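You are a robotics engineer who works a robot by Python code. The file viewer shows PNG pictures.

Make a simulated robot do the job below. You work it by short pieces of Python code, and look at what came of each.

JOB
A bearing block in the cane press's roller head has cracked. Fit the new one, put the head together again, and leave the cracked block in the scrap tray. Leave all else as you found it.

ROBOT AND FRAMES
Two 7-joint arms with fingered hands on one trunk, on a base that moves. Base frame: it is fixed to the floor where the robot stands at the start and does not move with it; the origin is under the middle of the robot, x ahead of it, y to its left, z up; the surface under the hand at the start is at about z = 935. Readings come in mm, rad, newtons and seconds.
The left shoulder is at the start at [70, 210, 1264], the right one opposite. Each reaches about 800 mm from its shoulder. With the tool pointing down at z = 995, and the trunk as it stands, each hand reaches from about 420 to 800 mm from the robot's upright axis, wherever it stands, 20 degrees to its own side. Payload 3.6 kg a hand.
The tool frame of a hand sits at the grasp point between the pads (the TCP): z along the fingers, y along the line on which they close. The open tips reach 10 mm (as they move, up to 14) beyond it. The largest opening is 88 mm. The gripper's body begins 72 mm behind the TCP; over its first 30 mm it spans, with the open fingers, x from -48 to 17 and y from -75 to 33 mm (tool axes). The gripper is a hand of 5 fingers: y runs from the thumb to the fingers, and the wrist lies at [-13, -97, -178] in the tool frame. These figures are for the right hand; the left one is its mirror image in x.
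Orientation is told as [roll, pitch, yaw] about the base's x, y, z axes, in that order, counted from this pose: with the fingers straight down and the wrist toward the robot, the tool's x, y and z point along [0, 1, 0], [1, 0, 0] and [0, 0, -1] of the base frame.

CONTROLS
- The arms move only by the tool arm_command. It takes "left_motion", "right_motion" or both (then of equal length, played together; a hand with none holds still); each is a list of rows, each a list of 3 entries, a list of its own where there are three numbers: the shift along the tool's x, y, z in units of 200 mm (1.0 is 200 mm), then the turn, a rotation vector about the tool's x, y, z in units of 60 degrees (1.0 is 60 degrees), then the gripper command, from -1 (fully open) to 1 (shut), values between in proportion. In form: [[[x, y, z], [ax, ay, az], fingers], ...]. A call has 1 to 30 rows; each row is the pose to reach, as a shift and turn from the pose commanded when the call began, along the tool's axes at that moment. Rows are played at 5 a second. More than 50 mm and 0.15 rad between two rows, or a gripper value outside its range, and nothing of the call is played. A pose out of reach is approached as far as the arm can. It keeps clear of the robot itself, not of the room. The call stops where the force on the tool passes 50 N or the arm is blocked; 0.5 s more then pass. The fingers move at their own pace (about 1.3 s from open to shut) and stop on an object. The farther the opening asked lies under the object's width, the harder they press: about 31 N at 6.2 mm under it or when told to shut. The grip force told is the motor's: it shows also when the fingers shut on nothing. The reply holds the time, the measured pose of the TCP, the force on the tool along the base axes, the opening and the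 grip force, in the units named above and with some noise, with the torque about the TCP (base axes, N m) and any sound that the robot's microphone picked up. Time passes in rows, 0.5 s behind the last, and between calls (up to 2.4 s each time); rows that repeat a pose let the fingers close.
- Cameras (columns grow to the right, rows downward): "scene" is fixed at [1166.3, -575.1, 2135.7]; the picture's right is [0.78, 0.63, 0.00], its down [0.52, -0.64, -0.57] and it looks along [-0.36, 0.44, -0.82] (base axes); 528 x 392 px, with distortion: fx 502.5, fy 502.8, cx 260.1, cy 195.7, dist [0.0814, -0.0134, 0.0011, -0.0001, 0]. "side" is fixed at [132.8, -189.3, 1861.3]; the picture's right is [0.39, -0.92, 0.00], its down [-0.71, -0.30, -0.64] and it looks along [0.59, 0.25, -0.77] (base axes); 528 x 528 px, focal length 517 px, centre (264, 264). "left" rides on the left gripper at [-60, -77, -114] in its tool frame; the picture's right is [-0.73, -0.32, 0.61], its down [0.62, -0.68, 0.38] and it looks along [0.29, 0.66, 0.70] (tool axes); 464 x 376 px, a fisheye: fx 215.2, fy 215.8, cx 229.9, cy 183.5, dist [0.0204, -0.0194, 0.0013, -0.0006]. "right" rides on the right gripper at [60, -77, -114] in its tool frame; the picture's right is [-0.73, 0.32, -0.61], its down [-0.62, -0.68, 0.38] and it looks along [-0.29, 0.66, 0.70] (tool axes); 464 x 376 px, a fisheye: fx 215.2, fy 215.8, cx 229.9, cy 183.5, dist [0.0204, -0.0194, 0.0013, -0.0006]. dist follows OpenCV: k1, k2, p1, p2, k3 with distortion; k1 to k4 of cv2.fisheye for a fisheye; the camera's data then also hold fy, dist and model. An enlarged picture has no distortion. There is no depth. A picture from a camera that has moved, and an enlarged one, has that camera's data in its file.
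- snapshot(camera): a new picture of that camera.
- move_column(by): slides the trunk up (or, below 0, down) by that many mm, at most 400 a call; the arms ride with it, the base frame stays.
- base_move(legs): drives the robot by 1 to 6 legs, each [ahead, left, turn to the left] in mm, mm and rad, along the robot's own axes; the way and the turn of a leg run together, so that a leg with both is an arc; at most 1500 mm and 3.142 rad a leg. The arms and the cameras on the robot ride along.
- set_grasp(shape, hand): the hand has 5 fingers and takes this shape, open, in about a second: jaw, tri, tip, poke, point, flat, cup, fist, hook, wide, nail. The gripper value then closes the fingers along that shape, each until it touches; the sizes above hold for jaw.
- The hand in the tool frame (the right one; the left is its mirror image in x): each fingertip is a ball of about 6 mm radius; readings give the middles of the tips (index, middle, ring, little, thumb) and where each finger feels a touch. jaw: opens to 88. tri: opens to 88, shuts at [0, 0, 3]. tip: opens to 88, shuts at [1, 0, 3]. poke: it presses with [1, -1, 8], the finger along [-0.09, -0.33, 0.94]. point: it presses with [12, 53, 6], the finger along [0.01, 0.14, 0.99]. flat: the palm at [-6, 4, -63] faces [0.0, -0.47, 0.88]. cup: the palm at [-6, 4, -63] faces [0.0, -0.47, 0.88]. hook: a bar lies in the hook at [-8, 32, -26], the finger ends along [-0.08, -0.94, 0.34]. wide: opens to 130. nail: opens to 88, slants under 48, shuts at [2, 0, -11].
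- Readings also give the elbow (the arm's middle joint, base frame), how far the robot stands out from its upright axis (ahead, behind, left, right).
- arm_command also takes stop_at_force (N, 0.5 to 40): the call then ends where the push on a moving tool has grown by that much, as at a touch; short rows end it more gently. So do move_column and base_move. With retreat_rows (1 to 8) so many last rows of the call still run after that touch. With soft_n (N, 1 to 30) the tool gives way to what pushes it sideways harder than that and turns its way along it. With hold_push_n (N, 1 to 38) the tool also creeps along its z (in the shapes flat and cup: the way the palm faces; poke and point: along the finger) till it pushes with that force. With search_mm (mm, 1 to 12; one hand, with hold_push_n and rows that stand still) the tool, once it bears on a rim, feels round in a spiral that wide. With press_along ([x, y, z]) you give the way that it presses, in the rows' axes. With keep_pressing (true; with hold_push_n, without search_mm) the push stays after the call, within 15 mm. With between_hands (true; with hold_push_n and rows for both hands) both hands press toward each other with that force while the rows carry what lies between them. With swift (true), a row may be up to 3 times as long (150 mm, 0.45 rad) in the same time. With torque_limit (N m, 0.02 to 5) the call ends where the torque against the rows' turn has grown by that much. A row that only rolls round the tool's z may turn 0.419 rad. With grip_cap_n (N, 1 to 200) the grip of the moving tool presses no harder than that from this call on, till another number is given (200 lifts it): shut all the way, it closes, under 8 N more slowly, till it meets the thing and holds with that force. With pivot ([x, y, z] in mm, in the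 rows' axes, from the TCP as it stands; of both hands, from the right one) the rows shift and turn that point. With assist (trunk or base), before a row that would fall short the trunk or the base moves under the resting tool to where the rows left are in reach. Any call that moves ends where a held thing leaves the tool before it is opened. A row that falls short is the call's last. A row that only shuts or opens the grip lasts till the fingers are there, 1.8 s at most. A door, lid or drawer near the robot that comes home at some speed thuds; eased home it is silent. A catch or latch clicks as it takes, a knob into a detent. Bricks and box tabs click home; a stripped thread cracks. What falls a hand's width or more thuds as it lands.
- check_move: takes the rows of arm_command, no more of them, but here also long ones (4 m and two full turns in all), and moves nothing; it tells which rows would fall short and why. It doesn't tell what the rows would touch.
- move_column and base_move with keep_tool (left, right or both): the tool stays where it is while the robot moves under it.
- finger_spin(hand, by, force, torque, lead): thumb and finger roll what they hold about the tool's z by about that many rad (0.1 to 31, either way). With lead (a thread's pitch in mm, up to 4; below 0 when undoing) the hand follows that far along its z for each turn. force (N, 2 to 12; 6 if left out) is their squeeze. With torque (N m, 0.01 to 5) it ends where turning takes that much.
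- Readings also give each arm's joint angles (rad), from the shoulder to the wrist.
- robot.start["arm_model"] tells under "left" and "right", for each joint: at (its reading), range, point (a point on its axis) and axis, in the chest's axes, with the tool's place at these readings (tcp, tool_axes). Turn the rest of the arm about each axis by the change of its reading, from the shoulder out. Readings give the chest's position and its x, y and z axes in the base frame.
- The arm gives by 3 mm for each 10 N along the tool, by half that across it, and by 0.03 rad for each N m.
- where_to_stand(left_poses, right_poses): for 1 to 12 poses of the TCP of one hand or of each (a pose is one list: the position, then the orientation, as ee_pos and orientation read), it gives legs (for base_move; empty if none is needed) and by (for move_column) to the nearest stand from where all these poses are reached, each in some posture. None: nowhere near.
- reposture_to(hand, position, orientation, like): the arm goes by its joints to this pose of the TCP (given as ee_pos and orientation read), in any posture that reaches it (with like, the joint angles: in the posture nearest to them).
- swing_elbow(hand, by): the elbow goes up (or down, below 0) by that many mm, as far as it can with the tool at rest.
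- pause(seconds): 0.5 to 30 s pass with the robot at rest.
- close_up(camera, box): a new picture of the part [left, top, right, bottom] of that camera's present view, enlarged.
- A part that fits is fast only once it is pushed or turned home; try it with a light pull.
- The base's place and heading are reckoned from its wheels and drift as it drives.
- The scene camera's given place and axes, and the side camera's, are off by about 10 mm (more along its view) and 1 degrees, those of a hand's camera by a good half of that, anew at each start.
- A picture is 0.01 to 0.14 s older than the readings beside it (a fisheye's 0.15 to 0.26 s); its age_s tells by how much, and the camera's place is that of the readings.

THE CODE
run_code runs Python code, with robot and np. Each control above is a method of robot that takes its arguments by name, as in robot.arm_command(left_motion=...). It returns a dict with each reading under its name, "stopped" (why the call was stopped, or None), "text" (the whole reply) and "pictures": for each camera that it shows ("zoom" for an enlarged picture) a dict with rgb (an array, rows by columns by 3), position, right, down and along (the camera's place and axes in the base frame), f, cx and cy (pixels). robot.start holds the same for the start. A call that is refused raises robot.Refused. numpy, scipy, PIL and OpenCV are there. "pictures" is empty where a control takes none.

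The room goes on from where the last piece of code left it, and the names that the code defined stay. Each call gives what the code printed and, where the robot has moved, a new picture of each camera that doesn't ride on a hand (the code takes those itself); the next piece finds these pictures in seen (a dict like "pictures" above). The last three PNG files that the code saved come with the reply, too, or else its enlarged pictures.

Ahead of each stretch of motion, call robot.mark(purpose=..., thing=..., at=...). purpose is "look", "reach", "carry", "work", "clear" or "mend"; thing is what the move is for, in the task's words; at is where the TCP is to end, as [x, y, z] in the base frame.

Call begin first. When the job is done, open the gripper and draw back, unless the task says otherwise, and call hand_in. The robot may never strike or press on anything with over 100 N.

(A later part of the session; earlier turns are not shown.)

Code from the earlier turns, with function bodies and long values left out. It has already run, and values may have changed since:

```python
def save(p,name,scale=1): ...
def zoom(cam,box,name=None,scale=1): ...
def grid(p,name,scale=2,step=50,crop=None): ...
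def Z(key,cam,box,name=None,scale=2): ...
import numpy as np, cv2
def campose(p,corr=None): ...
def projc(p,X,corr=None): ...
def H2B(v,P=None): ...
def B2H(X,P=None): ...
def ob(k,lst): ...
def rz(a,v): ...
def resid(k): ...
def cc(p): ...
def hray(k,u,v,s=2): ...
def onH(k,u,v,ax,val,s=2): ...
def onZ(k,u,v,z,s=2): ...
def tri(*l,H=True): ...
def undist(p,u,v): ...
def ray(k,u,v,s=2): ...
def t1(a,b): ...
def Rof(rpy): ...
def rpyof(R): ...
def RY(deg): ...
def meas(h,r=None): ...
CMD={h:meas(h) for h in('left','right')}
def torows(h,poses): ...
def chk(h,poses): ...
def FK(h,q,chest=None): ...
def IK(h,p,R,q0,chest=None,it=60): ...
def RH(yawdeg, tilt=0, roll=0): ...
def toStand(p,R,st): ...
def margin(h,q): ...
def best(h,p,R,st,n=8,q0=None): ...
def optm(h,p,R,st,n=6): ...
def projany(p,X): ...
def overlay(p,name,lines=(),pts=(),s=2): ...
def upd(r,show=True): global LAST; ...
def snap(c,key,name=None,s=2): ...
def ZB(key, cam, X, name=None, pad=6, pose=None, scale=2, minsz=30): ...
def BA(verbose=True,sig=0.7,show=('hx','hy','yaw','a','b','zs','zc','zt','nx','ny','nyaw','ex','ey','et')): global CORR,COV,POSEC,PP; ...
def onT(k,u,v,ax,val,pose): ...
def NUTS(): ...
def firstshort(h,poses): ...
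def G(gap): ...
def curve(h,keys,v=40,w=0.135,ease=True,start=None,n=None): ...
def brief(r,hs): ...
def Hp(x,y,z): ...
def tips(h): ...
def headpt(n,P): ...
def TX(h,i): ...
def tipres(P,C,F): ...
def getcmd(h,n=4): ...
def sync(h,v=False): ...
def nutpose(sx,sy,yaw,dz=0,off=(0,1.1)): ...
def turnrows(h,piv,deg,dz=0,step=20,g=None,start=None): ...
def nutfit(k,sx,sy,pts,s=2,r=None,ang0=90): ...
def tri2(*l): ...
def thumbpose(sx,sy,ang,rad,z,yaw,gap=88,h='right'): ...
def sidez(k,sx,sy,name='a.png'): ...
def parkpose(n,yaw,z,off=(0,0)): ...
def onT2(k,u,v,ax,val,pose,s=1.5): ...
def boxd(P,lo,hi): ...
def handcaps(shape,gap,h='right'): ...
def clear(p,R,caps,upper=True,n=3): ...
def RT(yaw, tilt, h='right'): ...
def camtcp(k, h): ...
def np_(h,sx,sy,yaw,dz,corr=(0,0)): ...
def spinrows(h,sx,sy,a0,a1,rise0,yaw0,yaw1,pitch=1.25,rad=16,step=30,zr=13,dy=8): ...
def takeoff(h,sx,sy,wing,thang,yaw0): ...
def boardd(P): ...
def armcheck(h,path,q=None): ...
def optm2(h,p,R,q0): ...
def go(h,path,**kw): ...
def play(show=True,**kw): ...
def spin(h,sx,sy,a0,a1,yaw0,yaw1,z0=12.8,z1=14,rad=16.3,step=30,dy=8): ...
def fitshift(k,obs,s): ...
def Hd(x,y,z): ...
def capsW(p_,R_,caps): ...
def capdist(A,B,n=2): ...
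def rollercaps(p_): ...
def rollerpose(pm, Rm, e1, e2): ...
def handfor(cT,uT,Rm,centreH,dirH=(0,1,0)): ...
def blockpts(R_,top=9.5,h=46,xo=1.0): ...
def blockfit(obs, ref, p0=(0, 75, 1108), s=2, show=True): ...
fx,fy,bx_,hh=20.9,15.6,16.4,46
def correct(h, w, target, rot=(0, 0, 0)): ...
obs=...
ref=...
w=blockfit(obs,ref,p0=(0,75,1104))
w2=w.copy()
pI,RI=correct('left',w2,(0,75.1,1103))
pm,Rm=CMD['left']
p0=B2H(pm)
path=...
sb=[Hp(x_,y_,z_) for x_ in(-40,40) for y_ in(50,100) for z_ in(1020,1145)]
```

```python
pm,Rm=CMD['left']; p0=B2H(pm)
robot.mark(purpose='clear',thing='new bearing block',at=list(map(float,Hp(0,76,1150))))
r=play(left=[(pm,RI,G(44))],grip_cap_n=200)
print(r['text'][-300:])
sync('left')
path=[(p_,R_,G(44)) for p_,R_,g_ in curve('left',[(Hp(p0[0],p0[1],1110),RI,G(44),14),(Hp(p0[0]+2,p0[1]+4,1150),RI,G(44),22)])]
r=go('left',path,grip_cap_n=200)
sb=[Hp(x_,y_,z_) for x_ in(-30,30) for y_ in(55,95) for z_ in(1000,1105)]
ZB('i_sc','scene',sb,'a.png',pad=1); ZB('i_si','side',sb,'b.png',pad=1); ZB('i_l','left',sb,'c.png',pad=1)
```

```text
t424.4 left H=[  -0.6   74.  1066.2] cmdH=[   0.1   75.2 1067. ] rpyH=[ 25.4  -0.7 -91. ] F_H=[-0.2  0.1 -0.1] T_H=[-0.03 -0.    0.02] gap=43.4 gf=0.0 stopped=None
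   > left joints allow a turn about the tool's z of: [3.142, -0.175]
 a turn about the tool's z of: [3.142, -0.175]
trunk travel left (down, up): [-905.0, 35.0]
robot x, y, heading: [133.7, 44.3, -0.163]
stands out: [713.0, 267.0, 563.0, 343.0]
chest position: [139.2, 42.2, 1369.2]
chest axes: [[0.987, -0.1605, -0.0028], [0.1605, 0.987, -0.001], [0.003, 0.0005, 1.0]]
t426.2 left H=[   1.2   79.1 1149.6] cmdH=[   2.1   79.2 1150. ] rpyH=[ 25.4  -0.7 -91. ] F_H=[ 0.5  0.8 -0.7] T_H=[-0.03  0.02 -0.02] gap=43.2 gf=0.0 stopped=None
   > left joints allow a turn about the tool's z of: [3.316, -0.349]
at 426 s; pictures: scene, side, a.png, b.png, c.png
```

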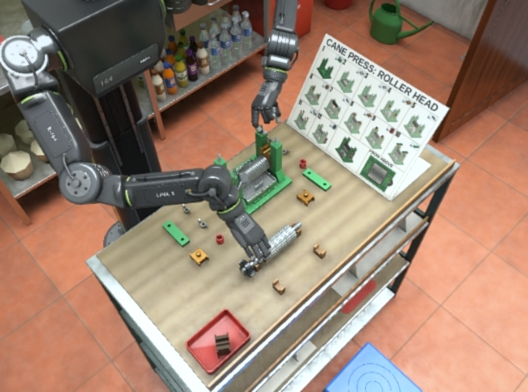

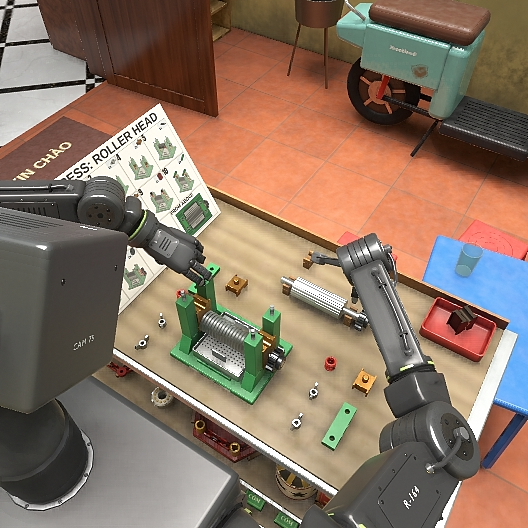

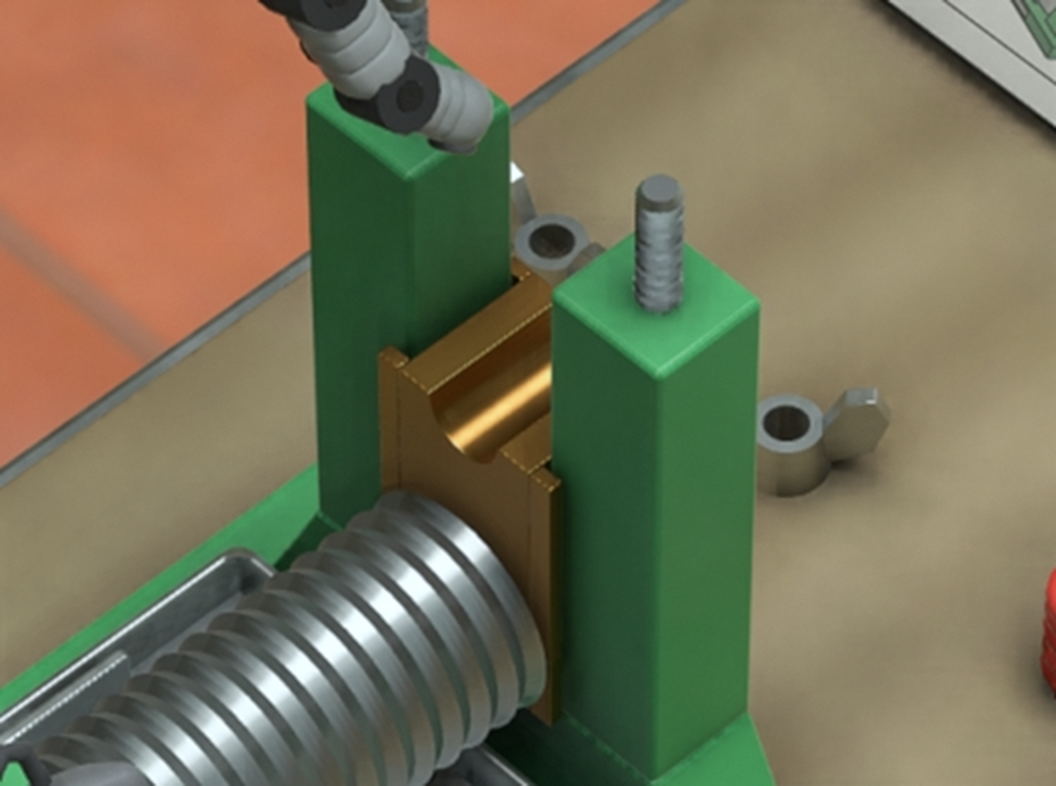

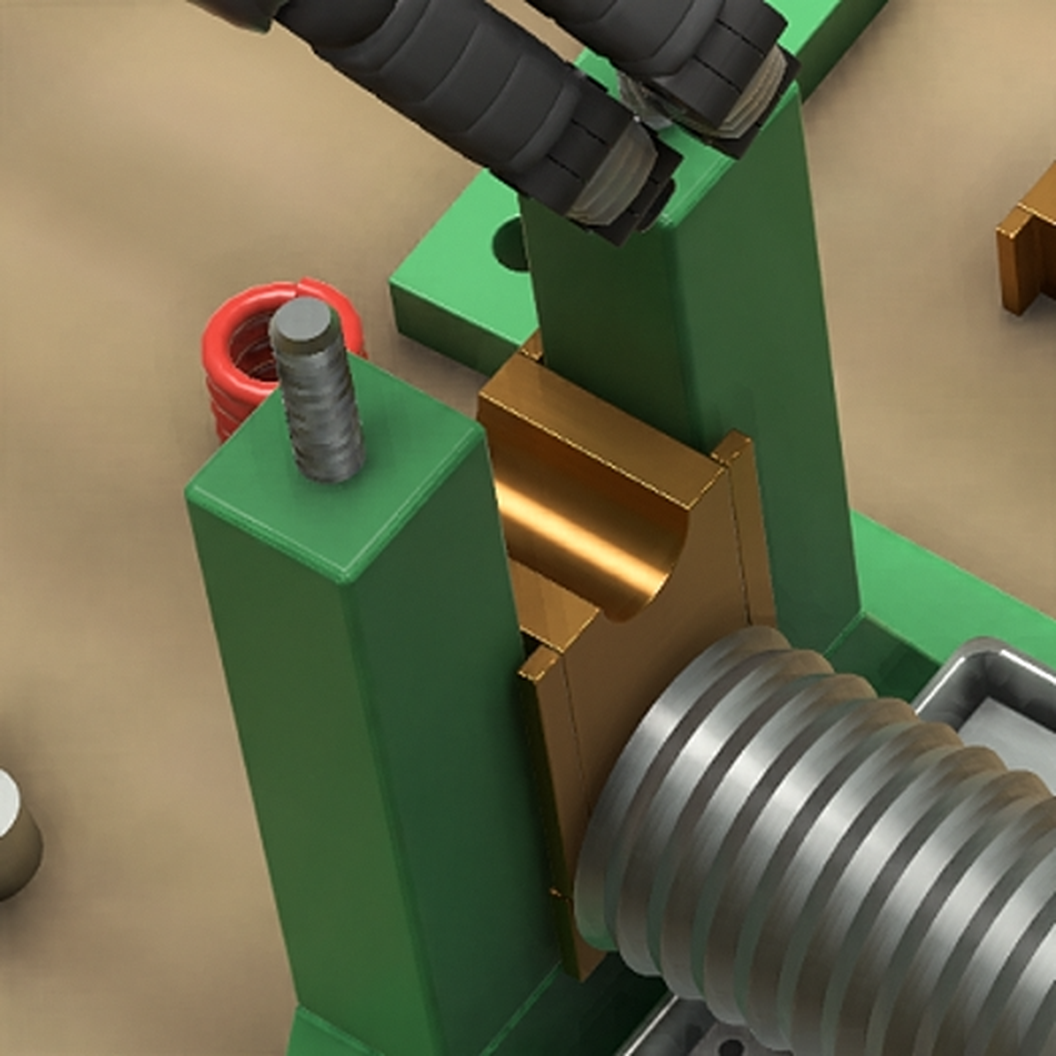

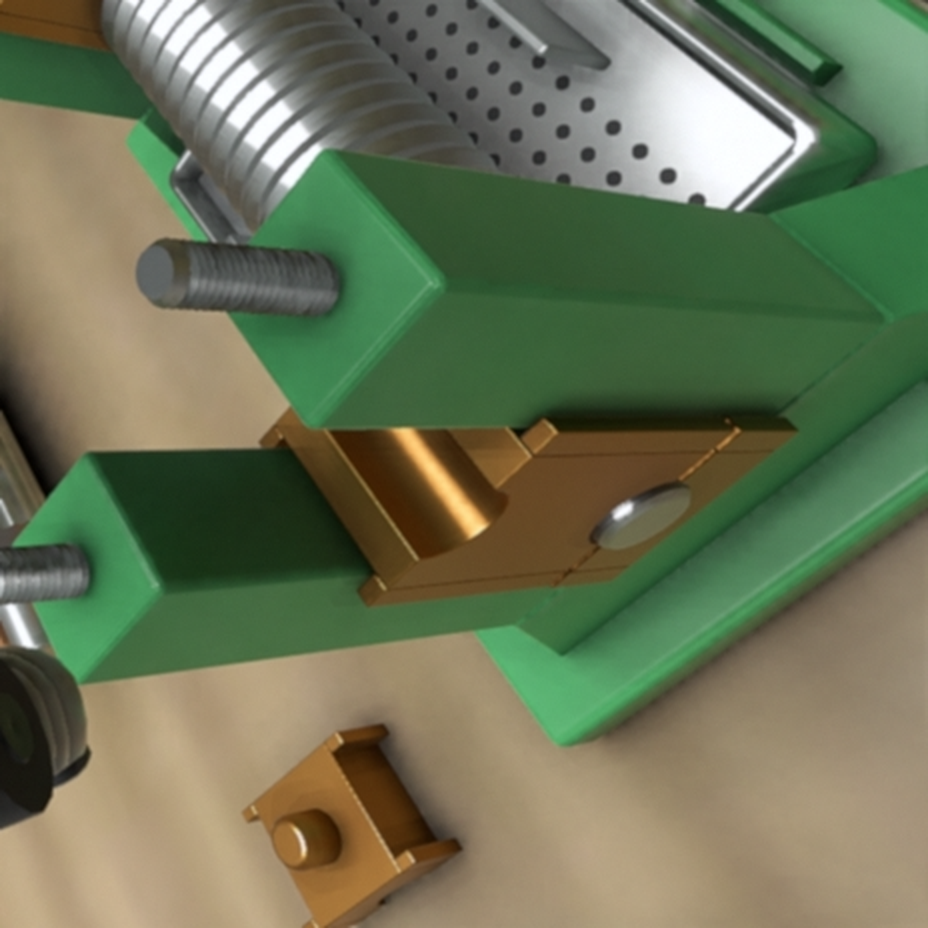

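```python
print('new block inner top corners',tri2(('i_si',536,680,2),('i_sc',379,352,2)),tri2(('i_si',751,441,2),('i_sc',551,488,2)))
ZB('g4_side','side',[Hp(199+x_,y_,z_) for x_ in(-30,30) for y_ in(-210,-180) for z_ in(943,998)],'a.png',pad=1)
ZB('g4_scene','scene',[Hp(199+x_,y_,z_) for x_ in(-30,30) for y_ in(-210,-180) for z_ in(943,998)],'b.png',pad=1)
ZB('g5_side','side',[Hp(x_,y_,z_) for x_ in(-30,30) for y_ in(-120,-55) for z_ in(985,1065)],'c.png',pad=1)
```

```text
new block inner top corners (array([ -19.81,   59.89, 1059.04]), [0.11, 0.11]) (array([  21.49,   60.07, 1058.63]), [0.24, 0.24])
at 426 s; pictures: a.png, b.png, c.png
```

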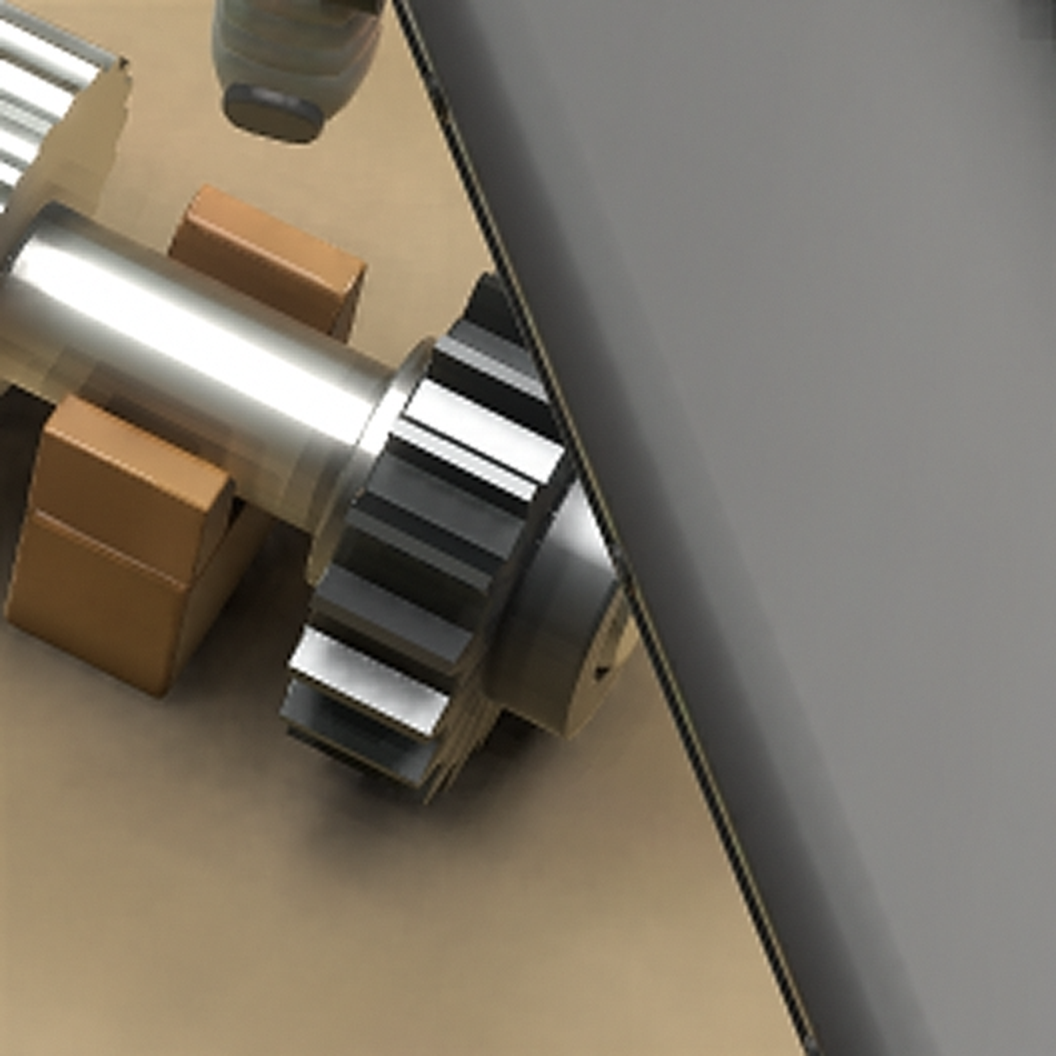

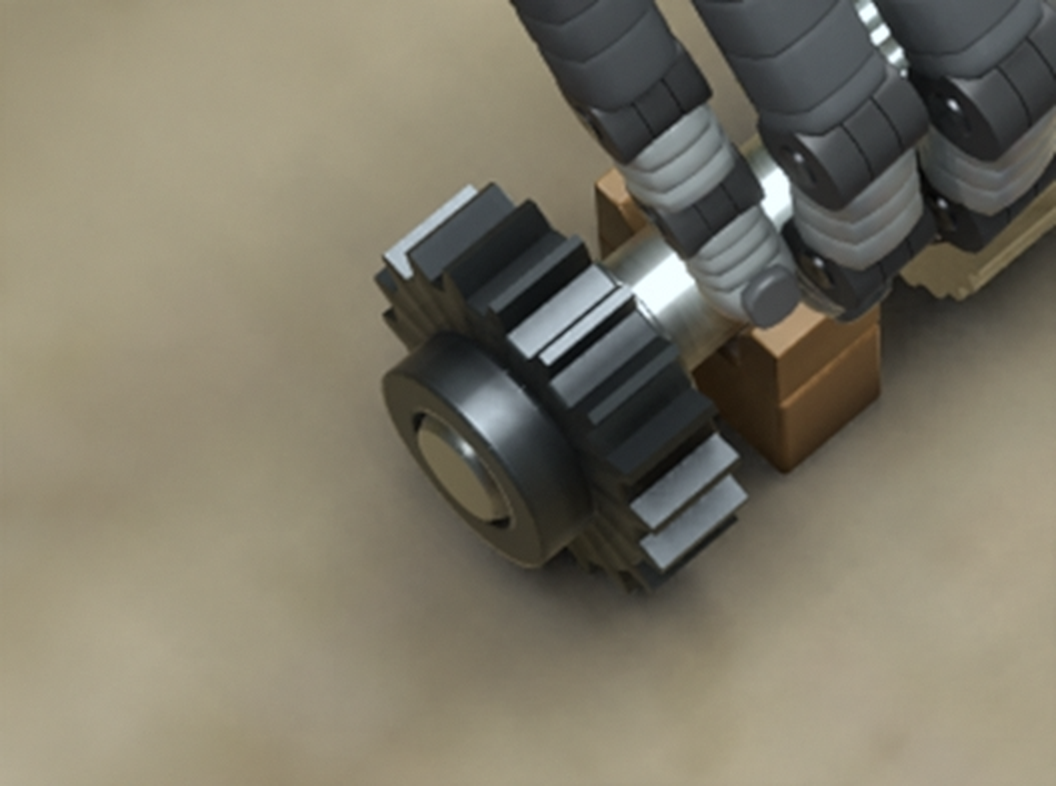

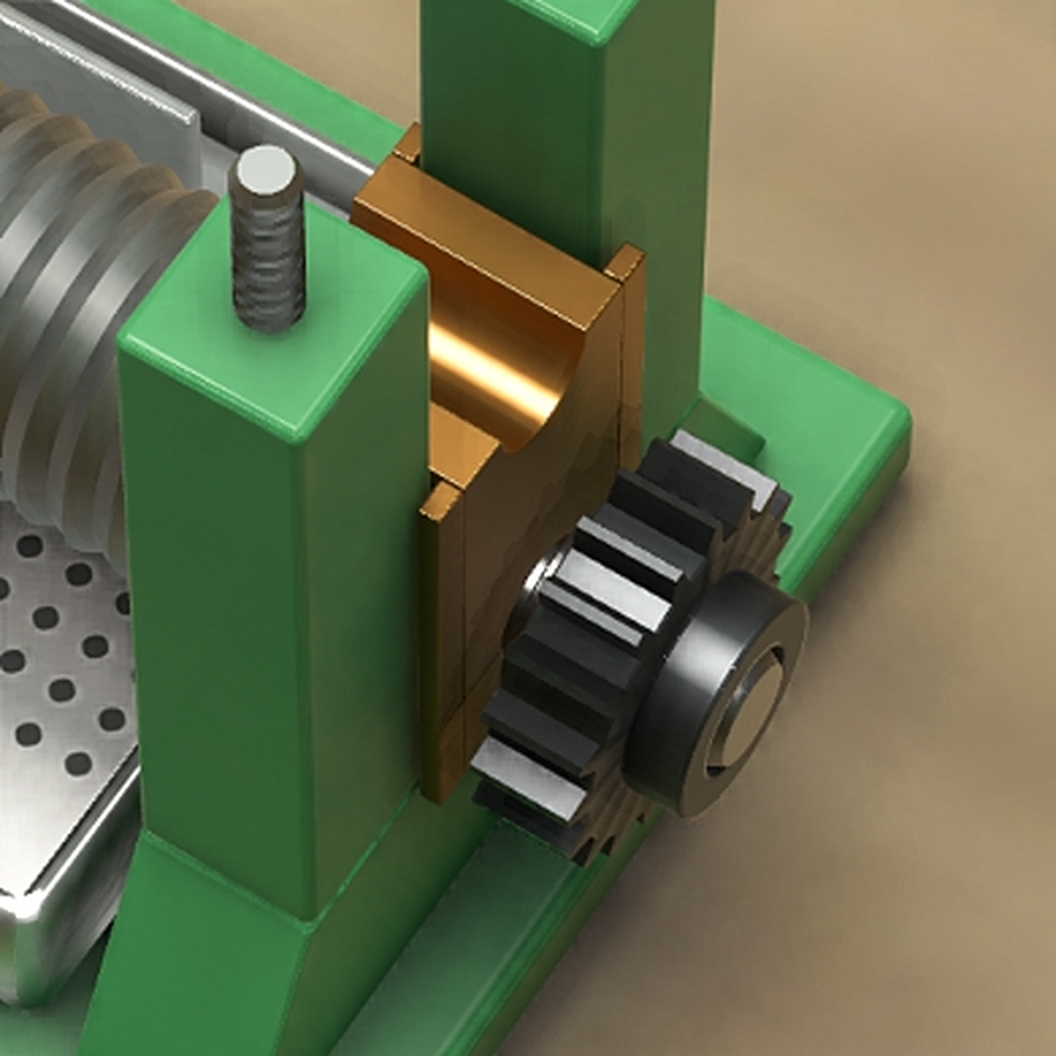

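```python
def toothang(k,pts,c,R=26.6):
    out=[]
    for u,v in pts:
        o_,d_=hray(k,u,v); A=d_[0]**2+d_[2]**2; e_=np.array([o_[0]-c[0],o_[2]-c[1]]); B=2*(e_[0]*d_[0]+e_[1]*d_[2]); C=e_@e_-R*R
        D=max(B*B-4*A*C,0); t_=(-B-np.sqrt(D))/2/A; X=o_+t_*d_
        out.append((round(float(np.degrees(np.arctan2(X[0]-c[0],X[2]-c[1]))),1),round(float(X[1]),1)))
    return out
print('orig upper',toothang('gear0_side',[(443,600),(500,437),(538,377),(462,540),(482,490)],(0,1058.7)))
print('lower',toothang('g5_side',[(572,823),(640,647),(679,583),(590,758),(612,703)],(0,1011)))
Eg=onH('g4_scene',457,470,'y',-207.3); print(Eg)
print('now side',toothang('g4_side',[(432,737),(532,500),(457,670),(487,590)],(Eg[0],Eg[2])))
print('now scene',toothang('g4_scene',[(547,364),(593,422),(494,308),(624,478),(650,530)],(Eg[0],Eg[2])))
print('orig scene',toothang('gear0_scene',[(500,270),(531,306),(566,342),(592,424)],(0,1058.7)))
ZB('g6_side','side',[Hp(199+x_,y_,z_) for x_ in(-30,30) for y_ in(-60,8) for z_ in(943,998)],'a.png',pad=1)
ZB('g6_scene','scene',[Hp(199+x_,y_,z_) for x_ in(-30,30) for y_ in(-60,8) for z_ in(943,998)],'b.png',pad=1)
```

```text
orig upper [(-78.4, -110.9), (-27.9, -110.2), (-9.4, -110.5), (-57.1, -111.2), (-42.2, -111.1)]
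lower [(-73.3, -110.2), (-23.6, -109.6), (-5.4, -109.6), (-53.4, -109.9), (-38.6, -109.7)]
[ 200.35 -207.3   970.96]
now side [(-85.1, -198.4), (-32.0, -198.5), (-67.5, -198.6), (-50.4, -198.3)]
now scene [(16.4, -199.1), (34.2, -199.1), (-2.8, -199.1), (50.3, -199.6), (67.5, -199.7)]
orig scene [(12.0, -112.9), (29.7, -112.8), (48.0, -111.1), (85.2, -112.6)]
at 426 s; pictures: a.png, b.png
```

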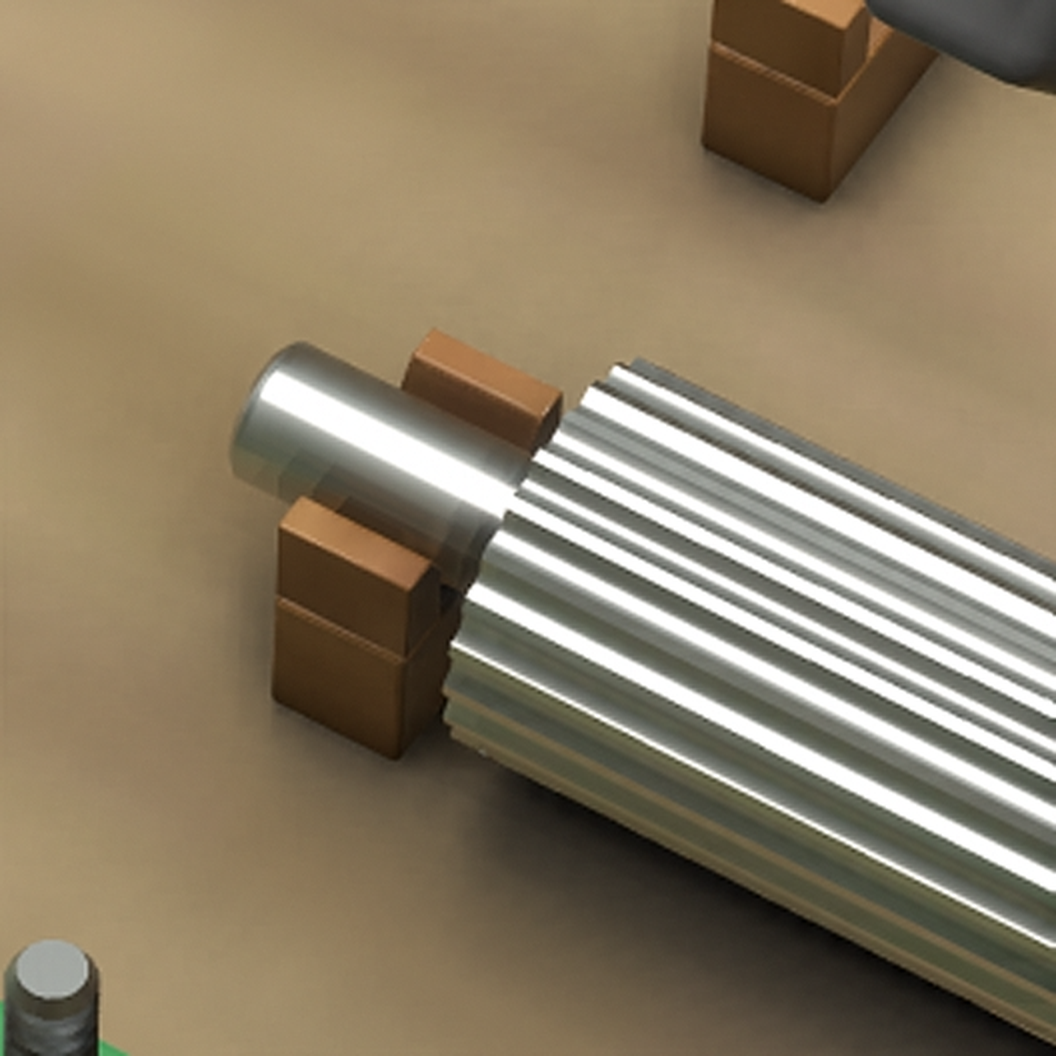

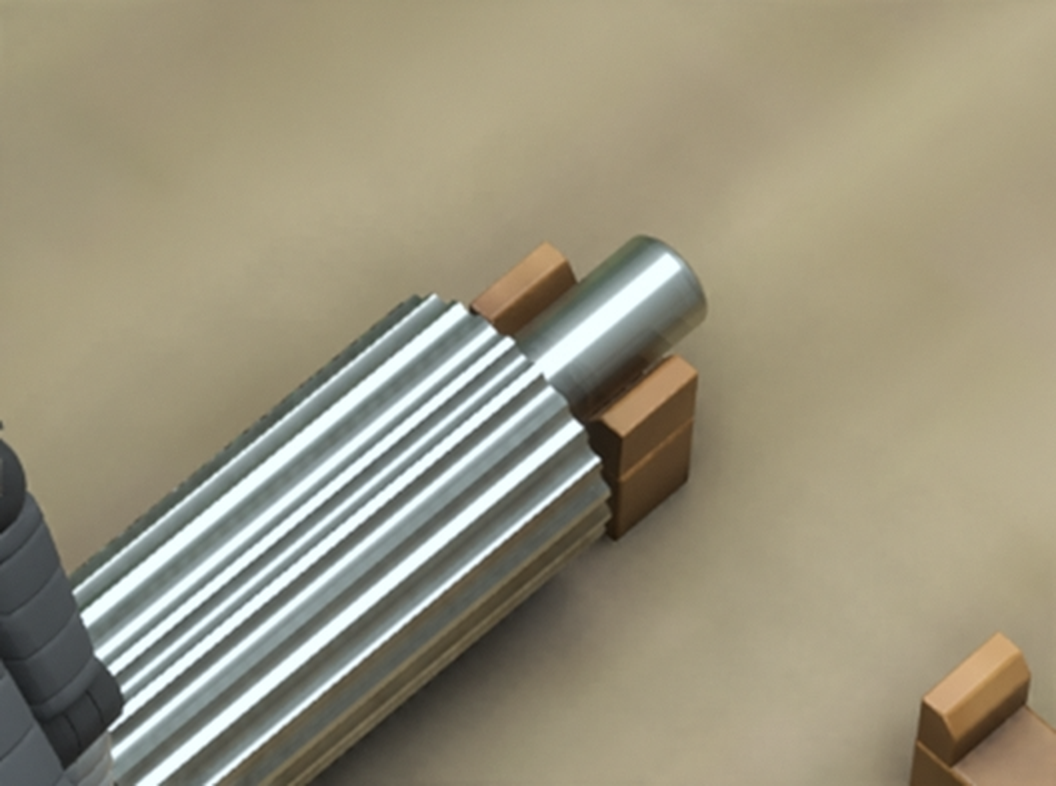

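```python
El=tri2(('g6_side',266,408,2),('g6_scene',672,279,2)); print(El)
e1=np.array([200.2,-207.3,970.7]); e2=El[0]; u_=(e2-e1)/np.linalg.norm(e2-e1); cR=e1+119.2*u_; print(cR,np.linalg.norm(e2-e1),u_)
Rg=RH(-np.degrees(u_[0]),7,0); pG=Hp(*(cR-15.3*u_))+Rg@np.array([0,0,7.5]); print(B2H(pG))
robot.mark(purpose='reach',thing='upper roller',at=list(map(float,pG)))
sync('right'); sync('left')
pr=curve('right',[(pG+Hd(-3,-12,70),Rg,G(70),24),(pG+Hd(-2,0,30),Rg,G(70),18),(pG,Rg,G(70),12)]); pr=[(p_,R_,G(70)) for p_,R_,g_ in pr]
pl=curve('left',[(Hp(25,112,1162),RT(-90,28,'left'),G(44),20),(Hp(100,150,1140),RT(-90,38,'left'),G(44),22)])
print(len(pr),len(pl),firstshort('right',pr),firstshort('left',pl),armcheck('left',pl),armcheck('right',pr),clear(pG,Rg,handcaps('jaw',70,'right'),upper=False))
r=play(right=pr,left=pl,grip_cap_n=200); sync('right',True); sync('left',True); tips('right')
rb2=[Hp(199+x_,y_,z_) for x_ in(-45,45) for y_ in(-215,10) for z_ in(943,1020)]
ZB('g3_scene','scene',rb2,'b.png',pad=2); snap('right','r1','c.png')
```

```text
(array([199.98,   4.53, 968.43]), [0.11, 0.11])
[200.07 -88.11 969.42] 211.83974997364487 [-0.    1.   -0.01]
[ 201.   -103.41  962.14]
9 8 (None, 'ok') (None, 'ok') board 99 cam 119 head 162 margin 0.35 err 0.001 board 372 cam 303 head -21 margin 0.18 err 0.000 [('thumb-table', 4.8), ('index-table', 14.2), ('wrist-post', 14.2)]
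t428.4 left H=[  99.8  150.5 1141. ] cmdH=[ 100.  150. 1140.] rpyH=[ 37.9  -0.1 -89.5] F_H=[0.1 0.5 0.6] T_H=[-0.02 -0.   -0.03] gap=43.2 gf=0.0 stopped=None
t428.4 right H=[ 199.2 -103.8  961.2] cmdH=[ 201.  -103.4  962.1] rpyH=[ 0.  -6.8  0.1] F_H=[ 0.1 -0.2  0.1] T_H=[-0.05 -0.02  0.03] gap=68.1 gf=0.1 stopped=None
   > left joints allow a turn about the tool's z of: [3.142, -0.349]
   > right joints allow a turn about the tool's z of: [0.698, -0.873]
sync right cmd-est [ 201.  -103.2  962.4] mine [ 201.  -103.4  962.1] meas [ 199.2 -103.8  961.2]
sync left cmd-est [  99.8  150.4 1140.3] mine [ 100.  150. 1140.] meas [  99.8  150.5 1141. ]
right [[5.8, 39.8, 3.1], [-8.2, 41.2, 2.8], [-22.6, 41.2, 0.9], [-35.2, 40.0, -12.2], [0.1, -41.2, 2.5]] q [0.88, 0.017, -1.138, 0.949, 0.133, -0.981, 1.058]
at 428 s; pictures: scene, side, b.png, c.png
```

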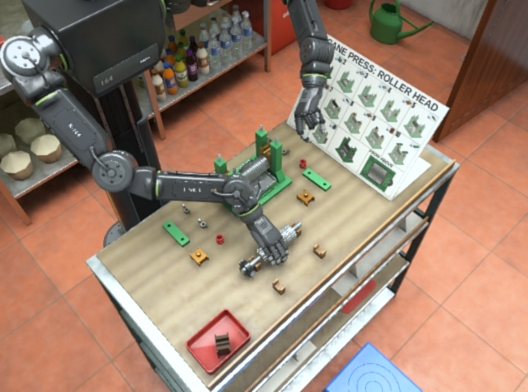

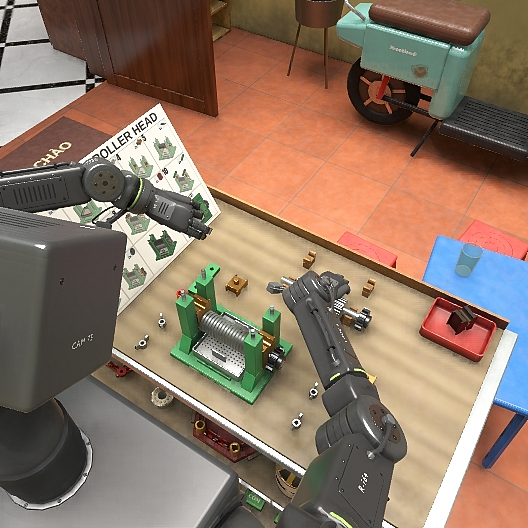

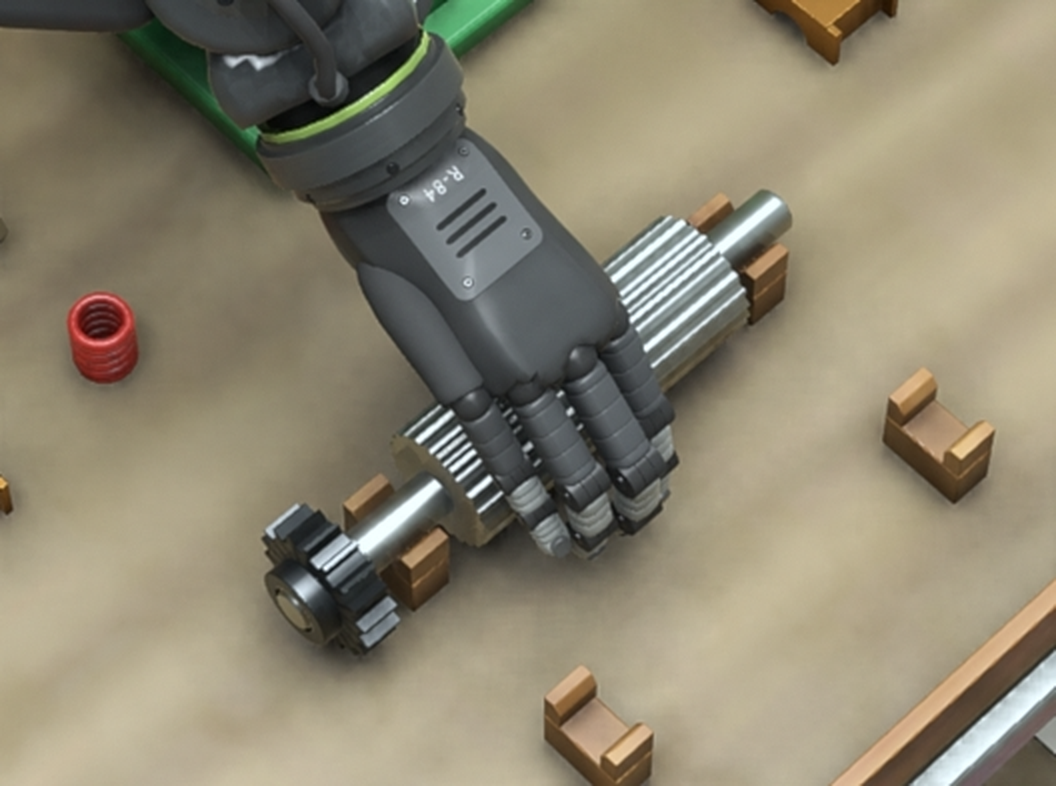

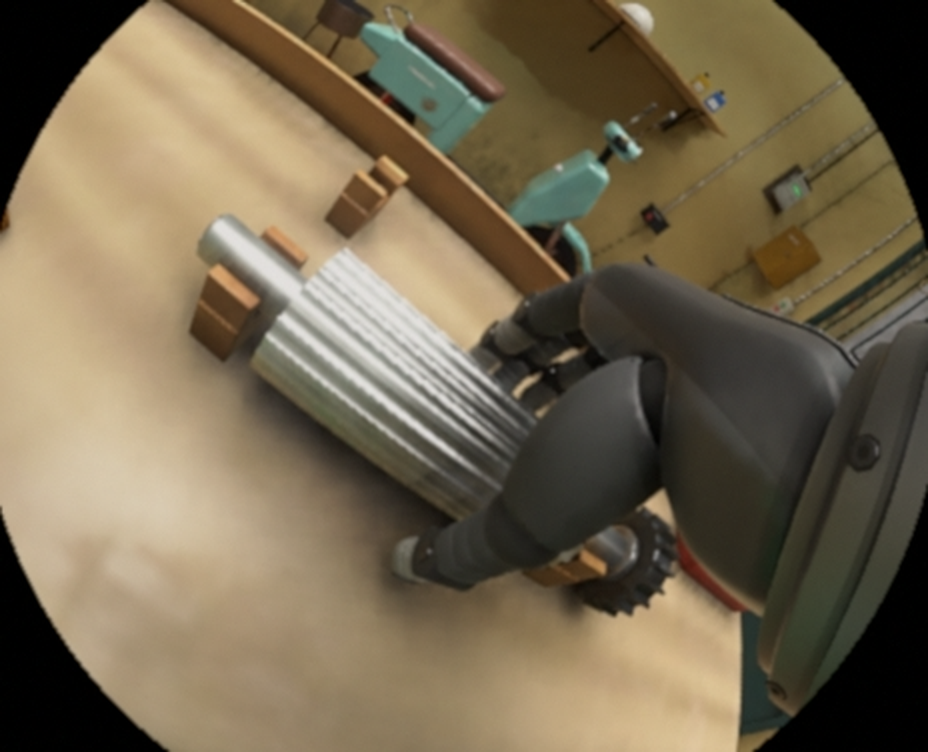

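```python
r=play(right=[(pG,Rg,1.0)]*2,grip_cap_n=200); tips('right')
robot.mark(purpose='carry',thing='upper roller',at=list(map(float,Hp(0,-15.5,1051))))
r=play(right=[(pG+[0,0,dz],Rg,1.0) for dz in (2,7,15,24,30)],grip_cap_n=200); tips('right')
ZB('g4_side','side',[Hp(199+x_,y_,z_) for x_ in(-30,30) for y_ in(-210,-180) for z_ in(970,1028)],'a.png',pad=1)
ZB('g3_scene','scene',[Hp(199+x_,y_,z_) for x_ in(-35,35) for y_ in(-215,10) for z_ in(970,1030)],'b.png',pad=1)
ZB('rc','right',[Hp(199+x_,y_,z_) for x_ in(-35,35) for y_ in(-45,12) for z_ in(970,1025)],'c.png',pad=2)
```

```text
t429.5 right H=[ 200.4 -103.6  961.3] cmdH=[ 201.  -103.4  962.1] rpyH=[ 0.  -6.8  0.1] F_H=[ 0.6 -0.2 -0.7] T_H=[ 0.   -0.02  0.01] gap=43.5 gf=0.0 stopped=None
   > right joints allow a turn about the tool's z of: [0.524, -0.873]
right [[4.8, 27.0, 3.1], [-8.6, 26.9, 3.1], [-22.9, 29.7, 1.1], [-35.9, 30.6, -10.2], [-0.3, -27.9, 1.0]] q [0.881, 0.014, -1.138, 0.944, 0.134, -0.977, 1.058]
t431.9 right H=[ 201.  -101.4  992.7] cmdH=[ 201.  -103.4  992.1] rpyH=[ 0.  -6.8  0.1] F_H=[ -0.6  -0.1 -15.6] T_H=[ 0.01 -0.02 -0.03] gap=25.2 gf=30.7 stopped=None
   > right_touch: [[4.4, 19.7, 1.7], [-9.1, 17.6, 2.4], [-22.9, 16.4, 0.2], [-35.0, 17.1, -9.6], [1.0, -22.7, -1.1]]
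   > right joints allow a turn about the tool's z of: [0.698, -1.396]
right [[3.8, 20.7, 3.3], [-8.6, 20.8, 3.5], [-24.1, 20.2, 1.3], [-36.1, 20.6, -9.3], [1.3, -24.9, 1.9]] q [0.913, 0.063, -1.14, 1.079, 0.176, -1.082, 1.051]
at 432 s; pictures: scene, side, a.png, b.png, c.png
```

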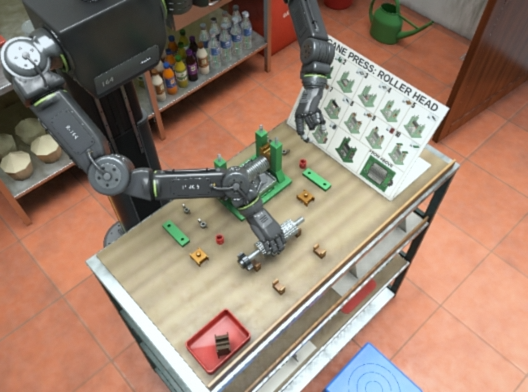

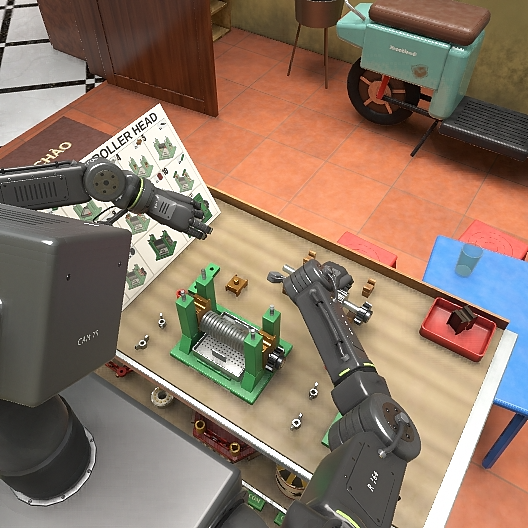

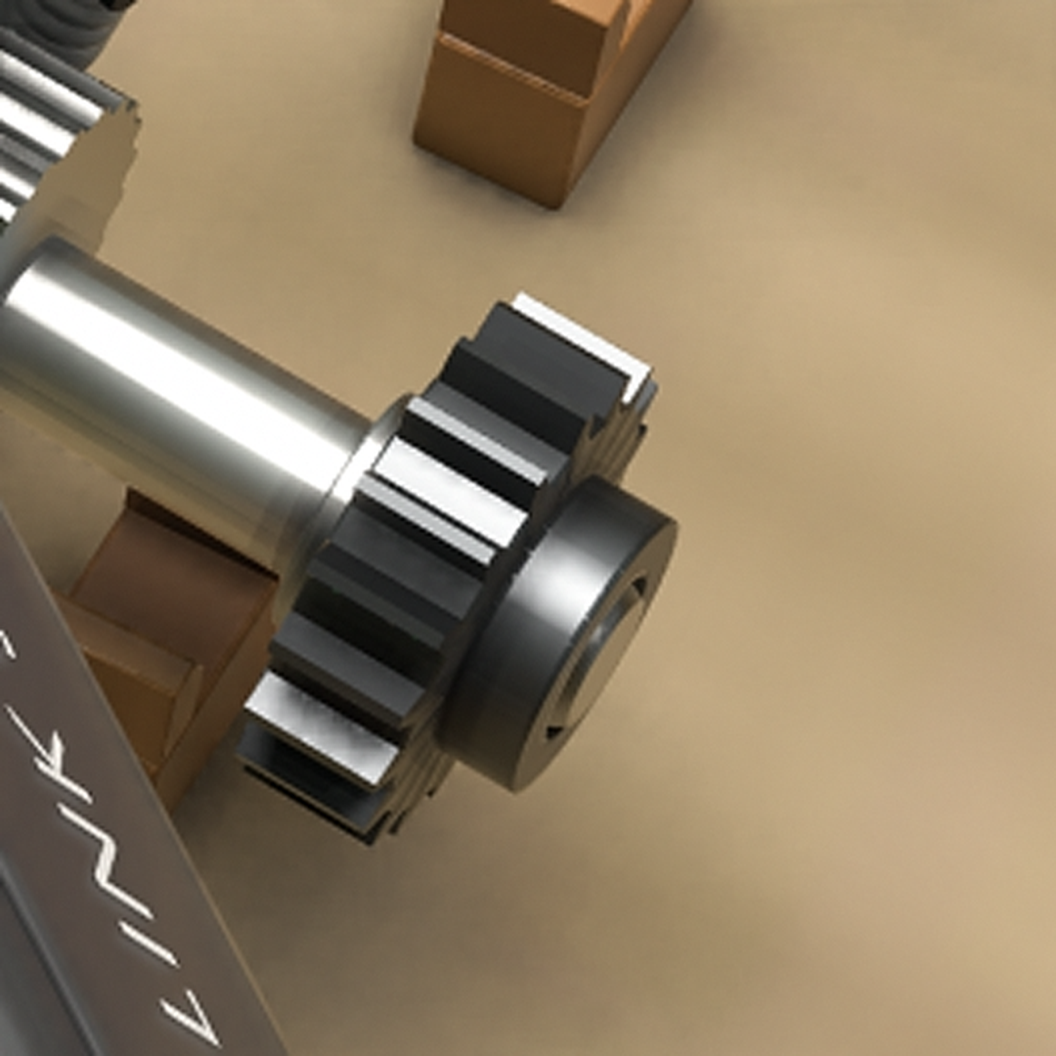

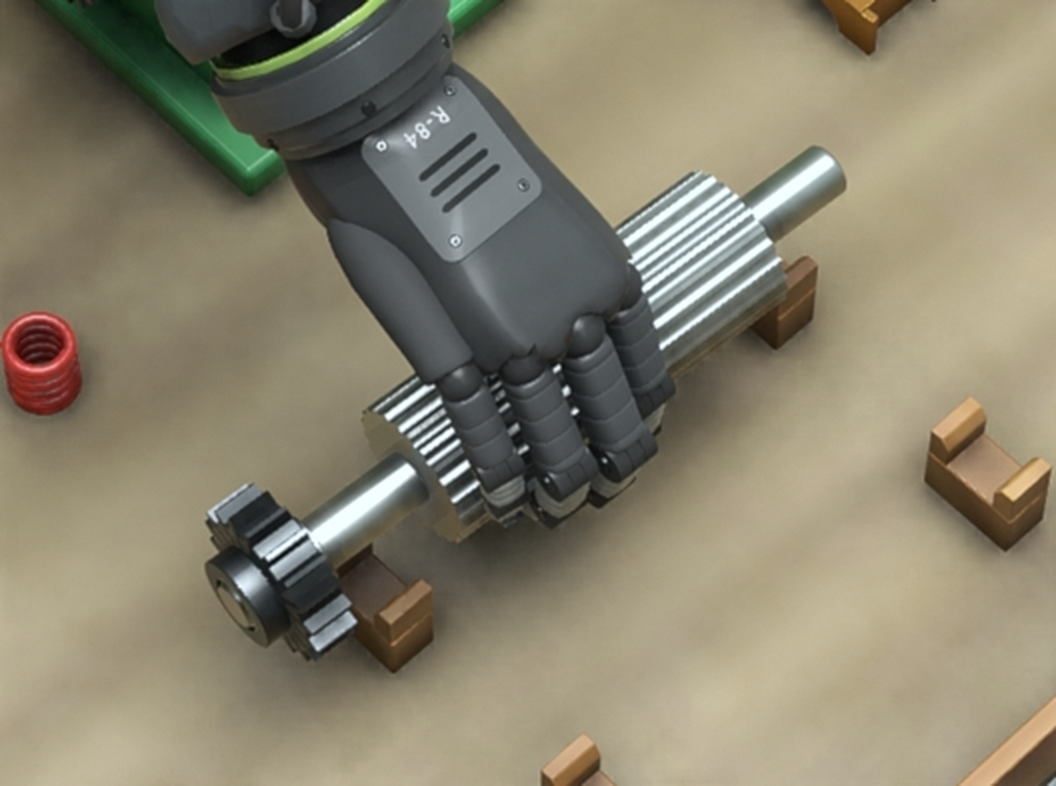

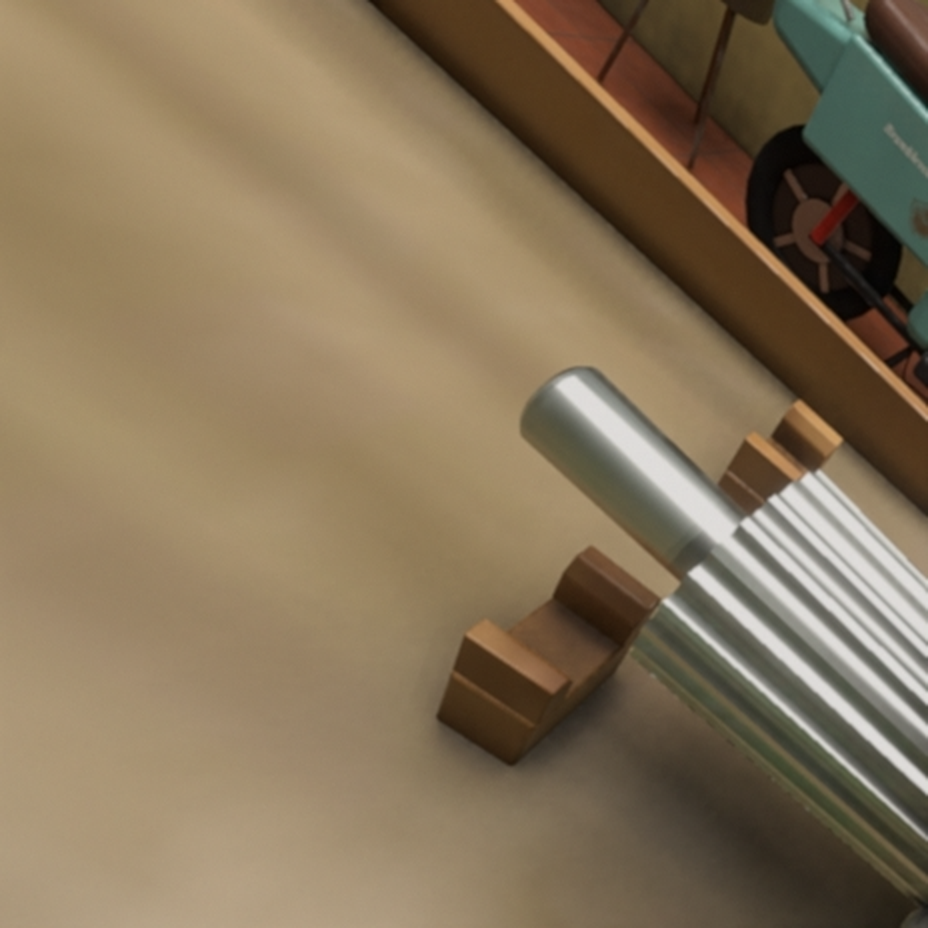

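```python
ZB('g6_side','side',[Hp(199+x_,y_,z_) for x_ in(-30,30) for y_ in(-40,12) for z_ in(975,1025)],'a.png',pad=1)
ZB('g6_scene','scene',[Hp(199+x_,y_,z_) for x_ in(-30,30) for y_ in(-40,12) for z_ in(975,1025)],'b.png',pad=1)
E1=tri2(('g4_side',609,658,2),('g3_scene',231,605,2)); print(E1)
print(toothang('g4_side',[(378,786),(489,565),(542,487),(403,722),(438,648)],(E1[0][0],E1[0][2])))
```

```text
(array([ 191.99, -207.02,  997.32]), [0.06, 0.06])
[(-80.0, -196.7), (-29.5, -197.9), (-11.6, -198.7), (-63.9, -196.8), (-47.6, -197.1)]
at 432 s; pictures: a.png, b.png
```

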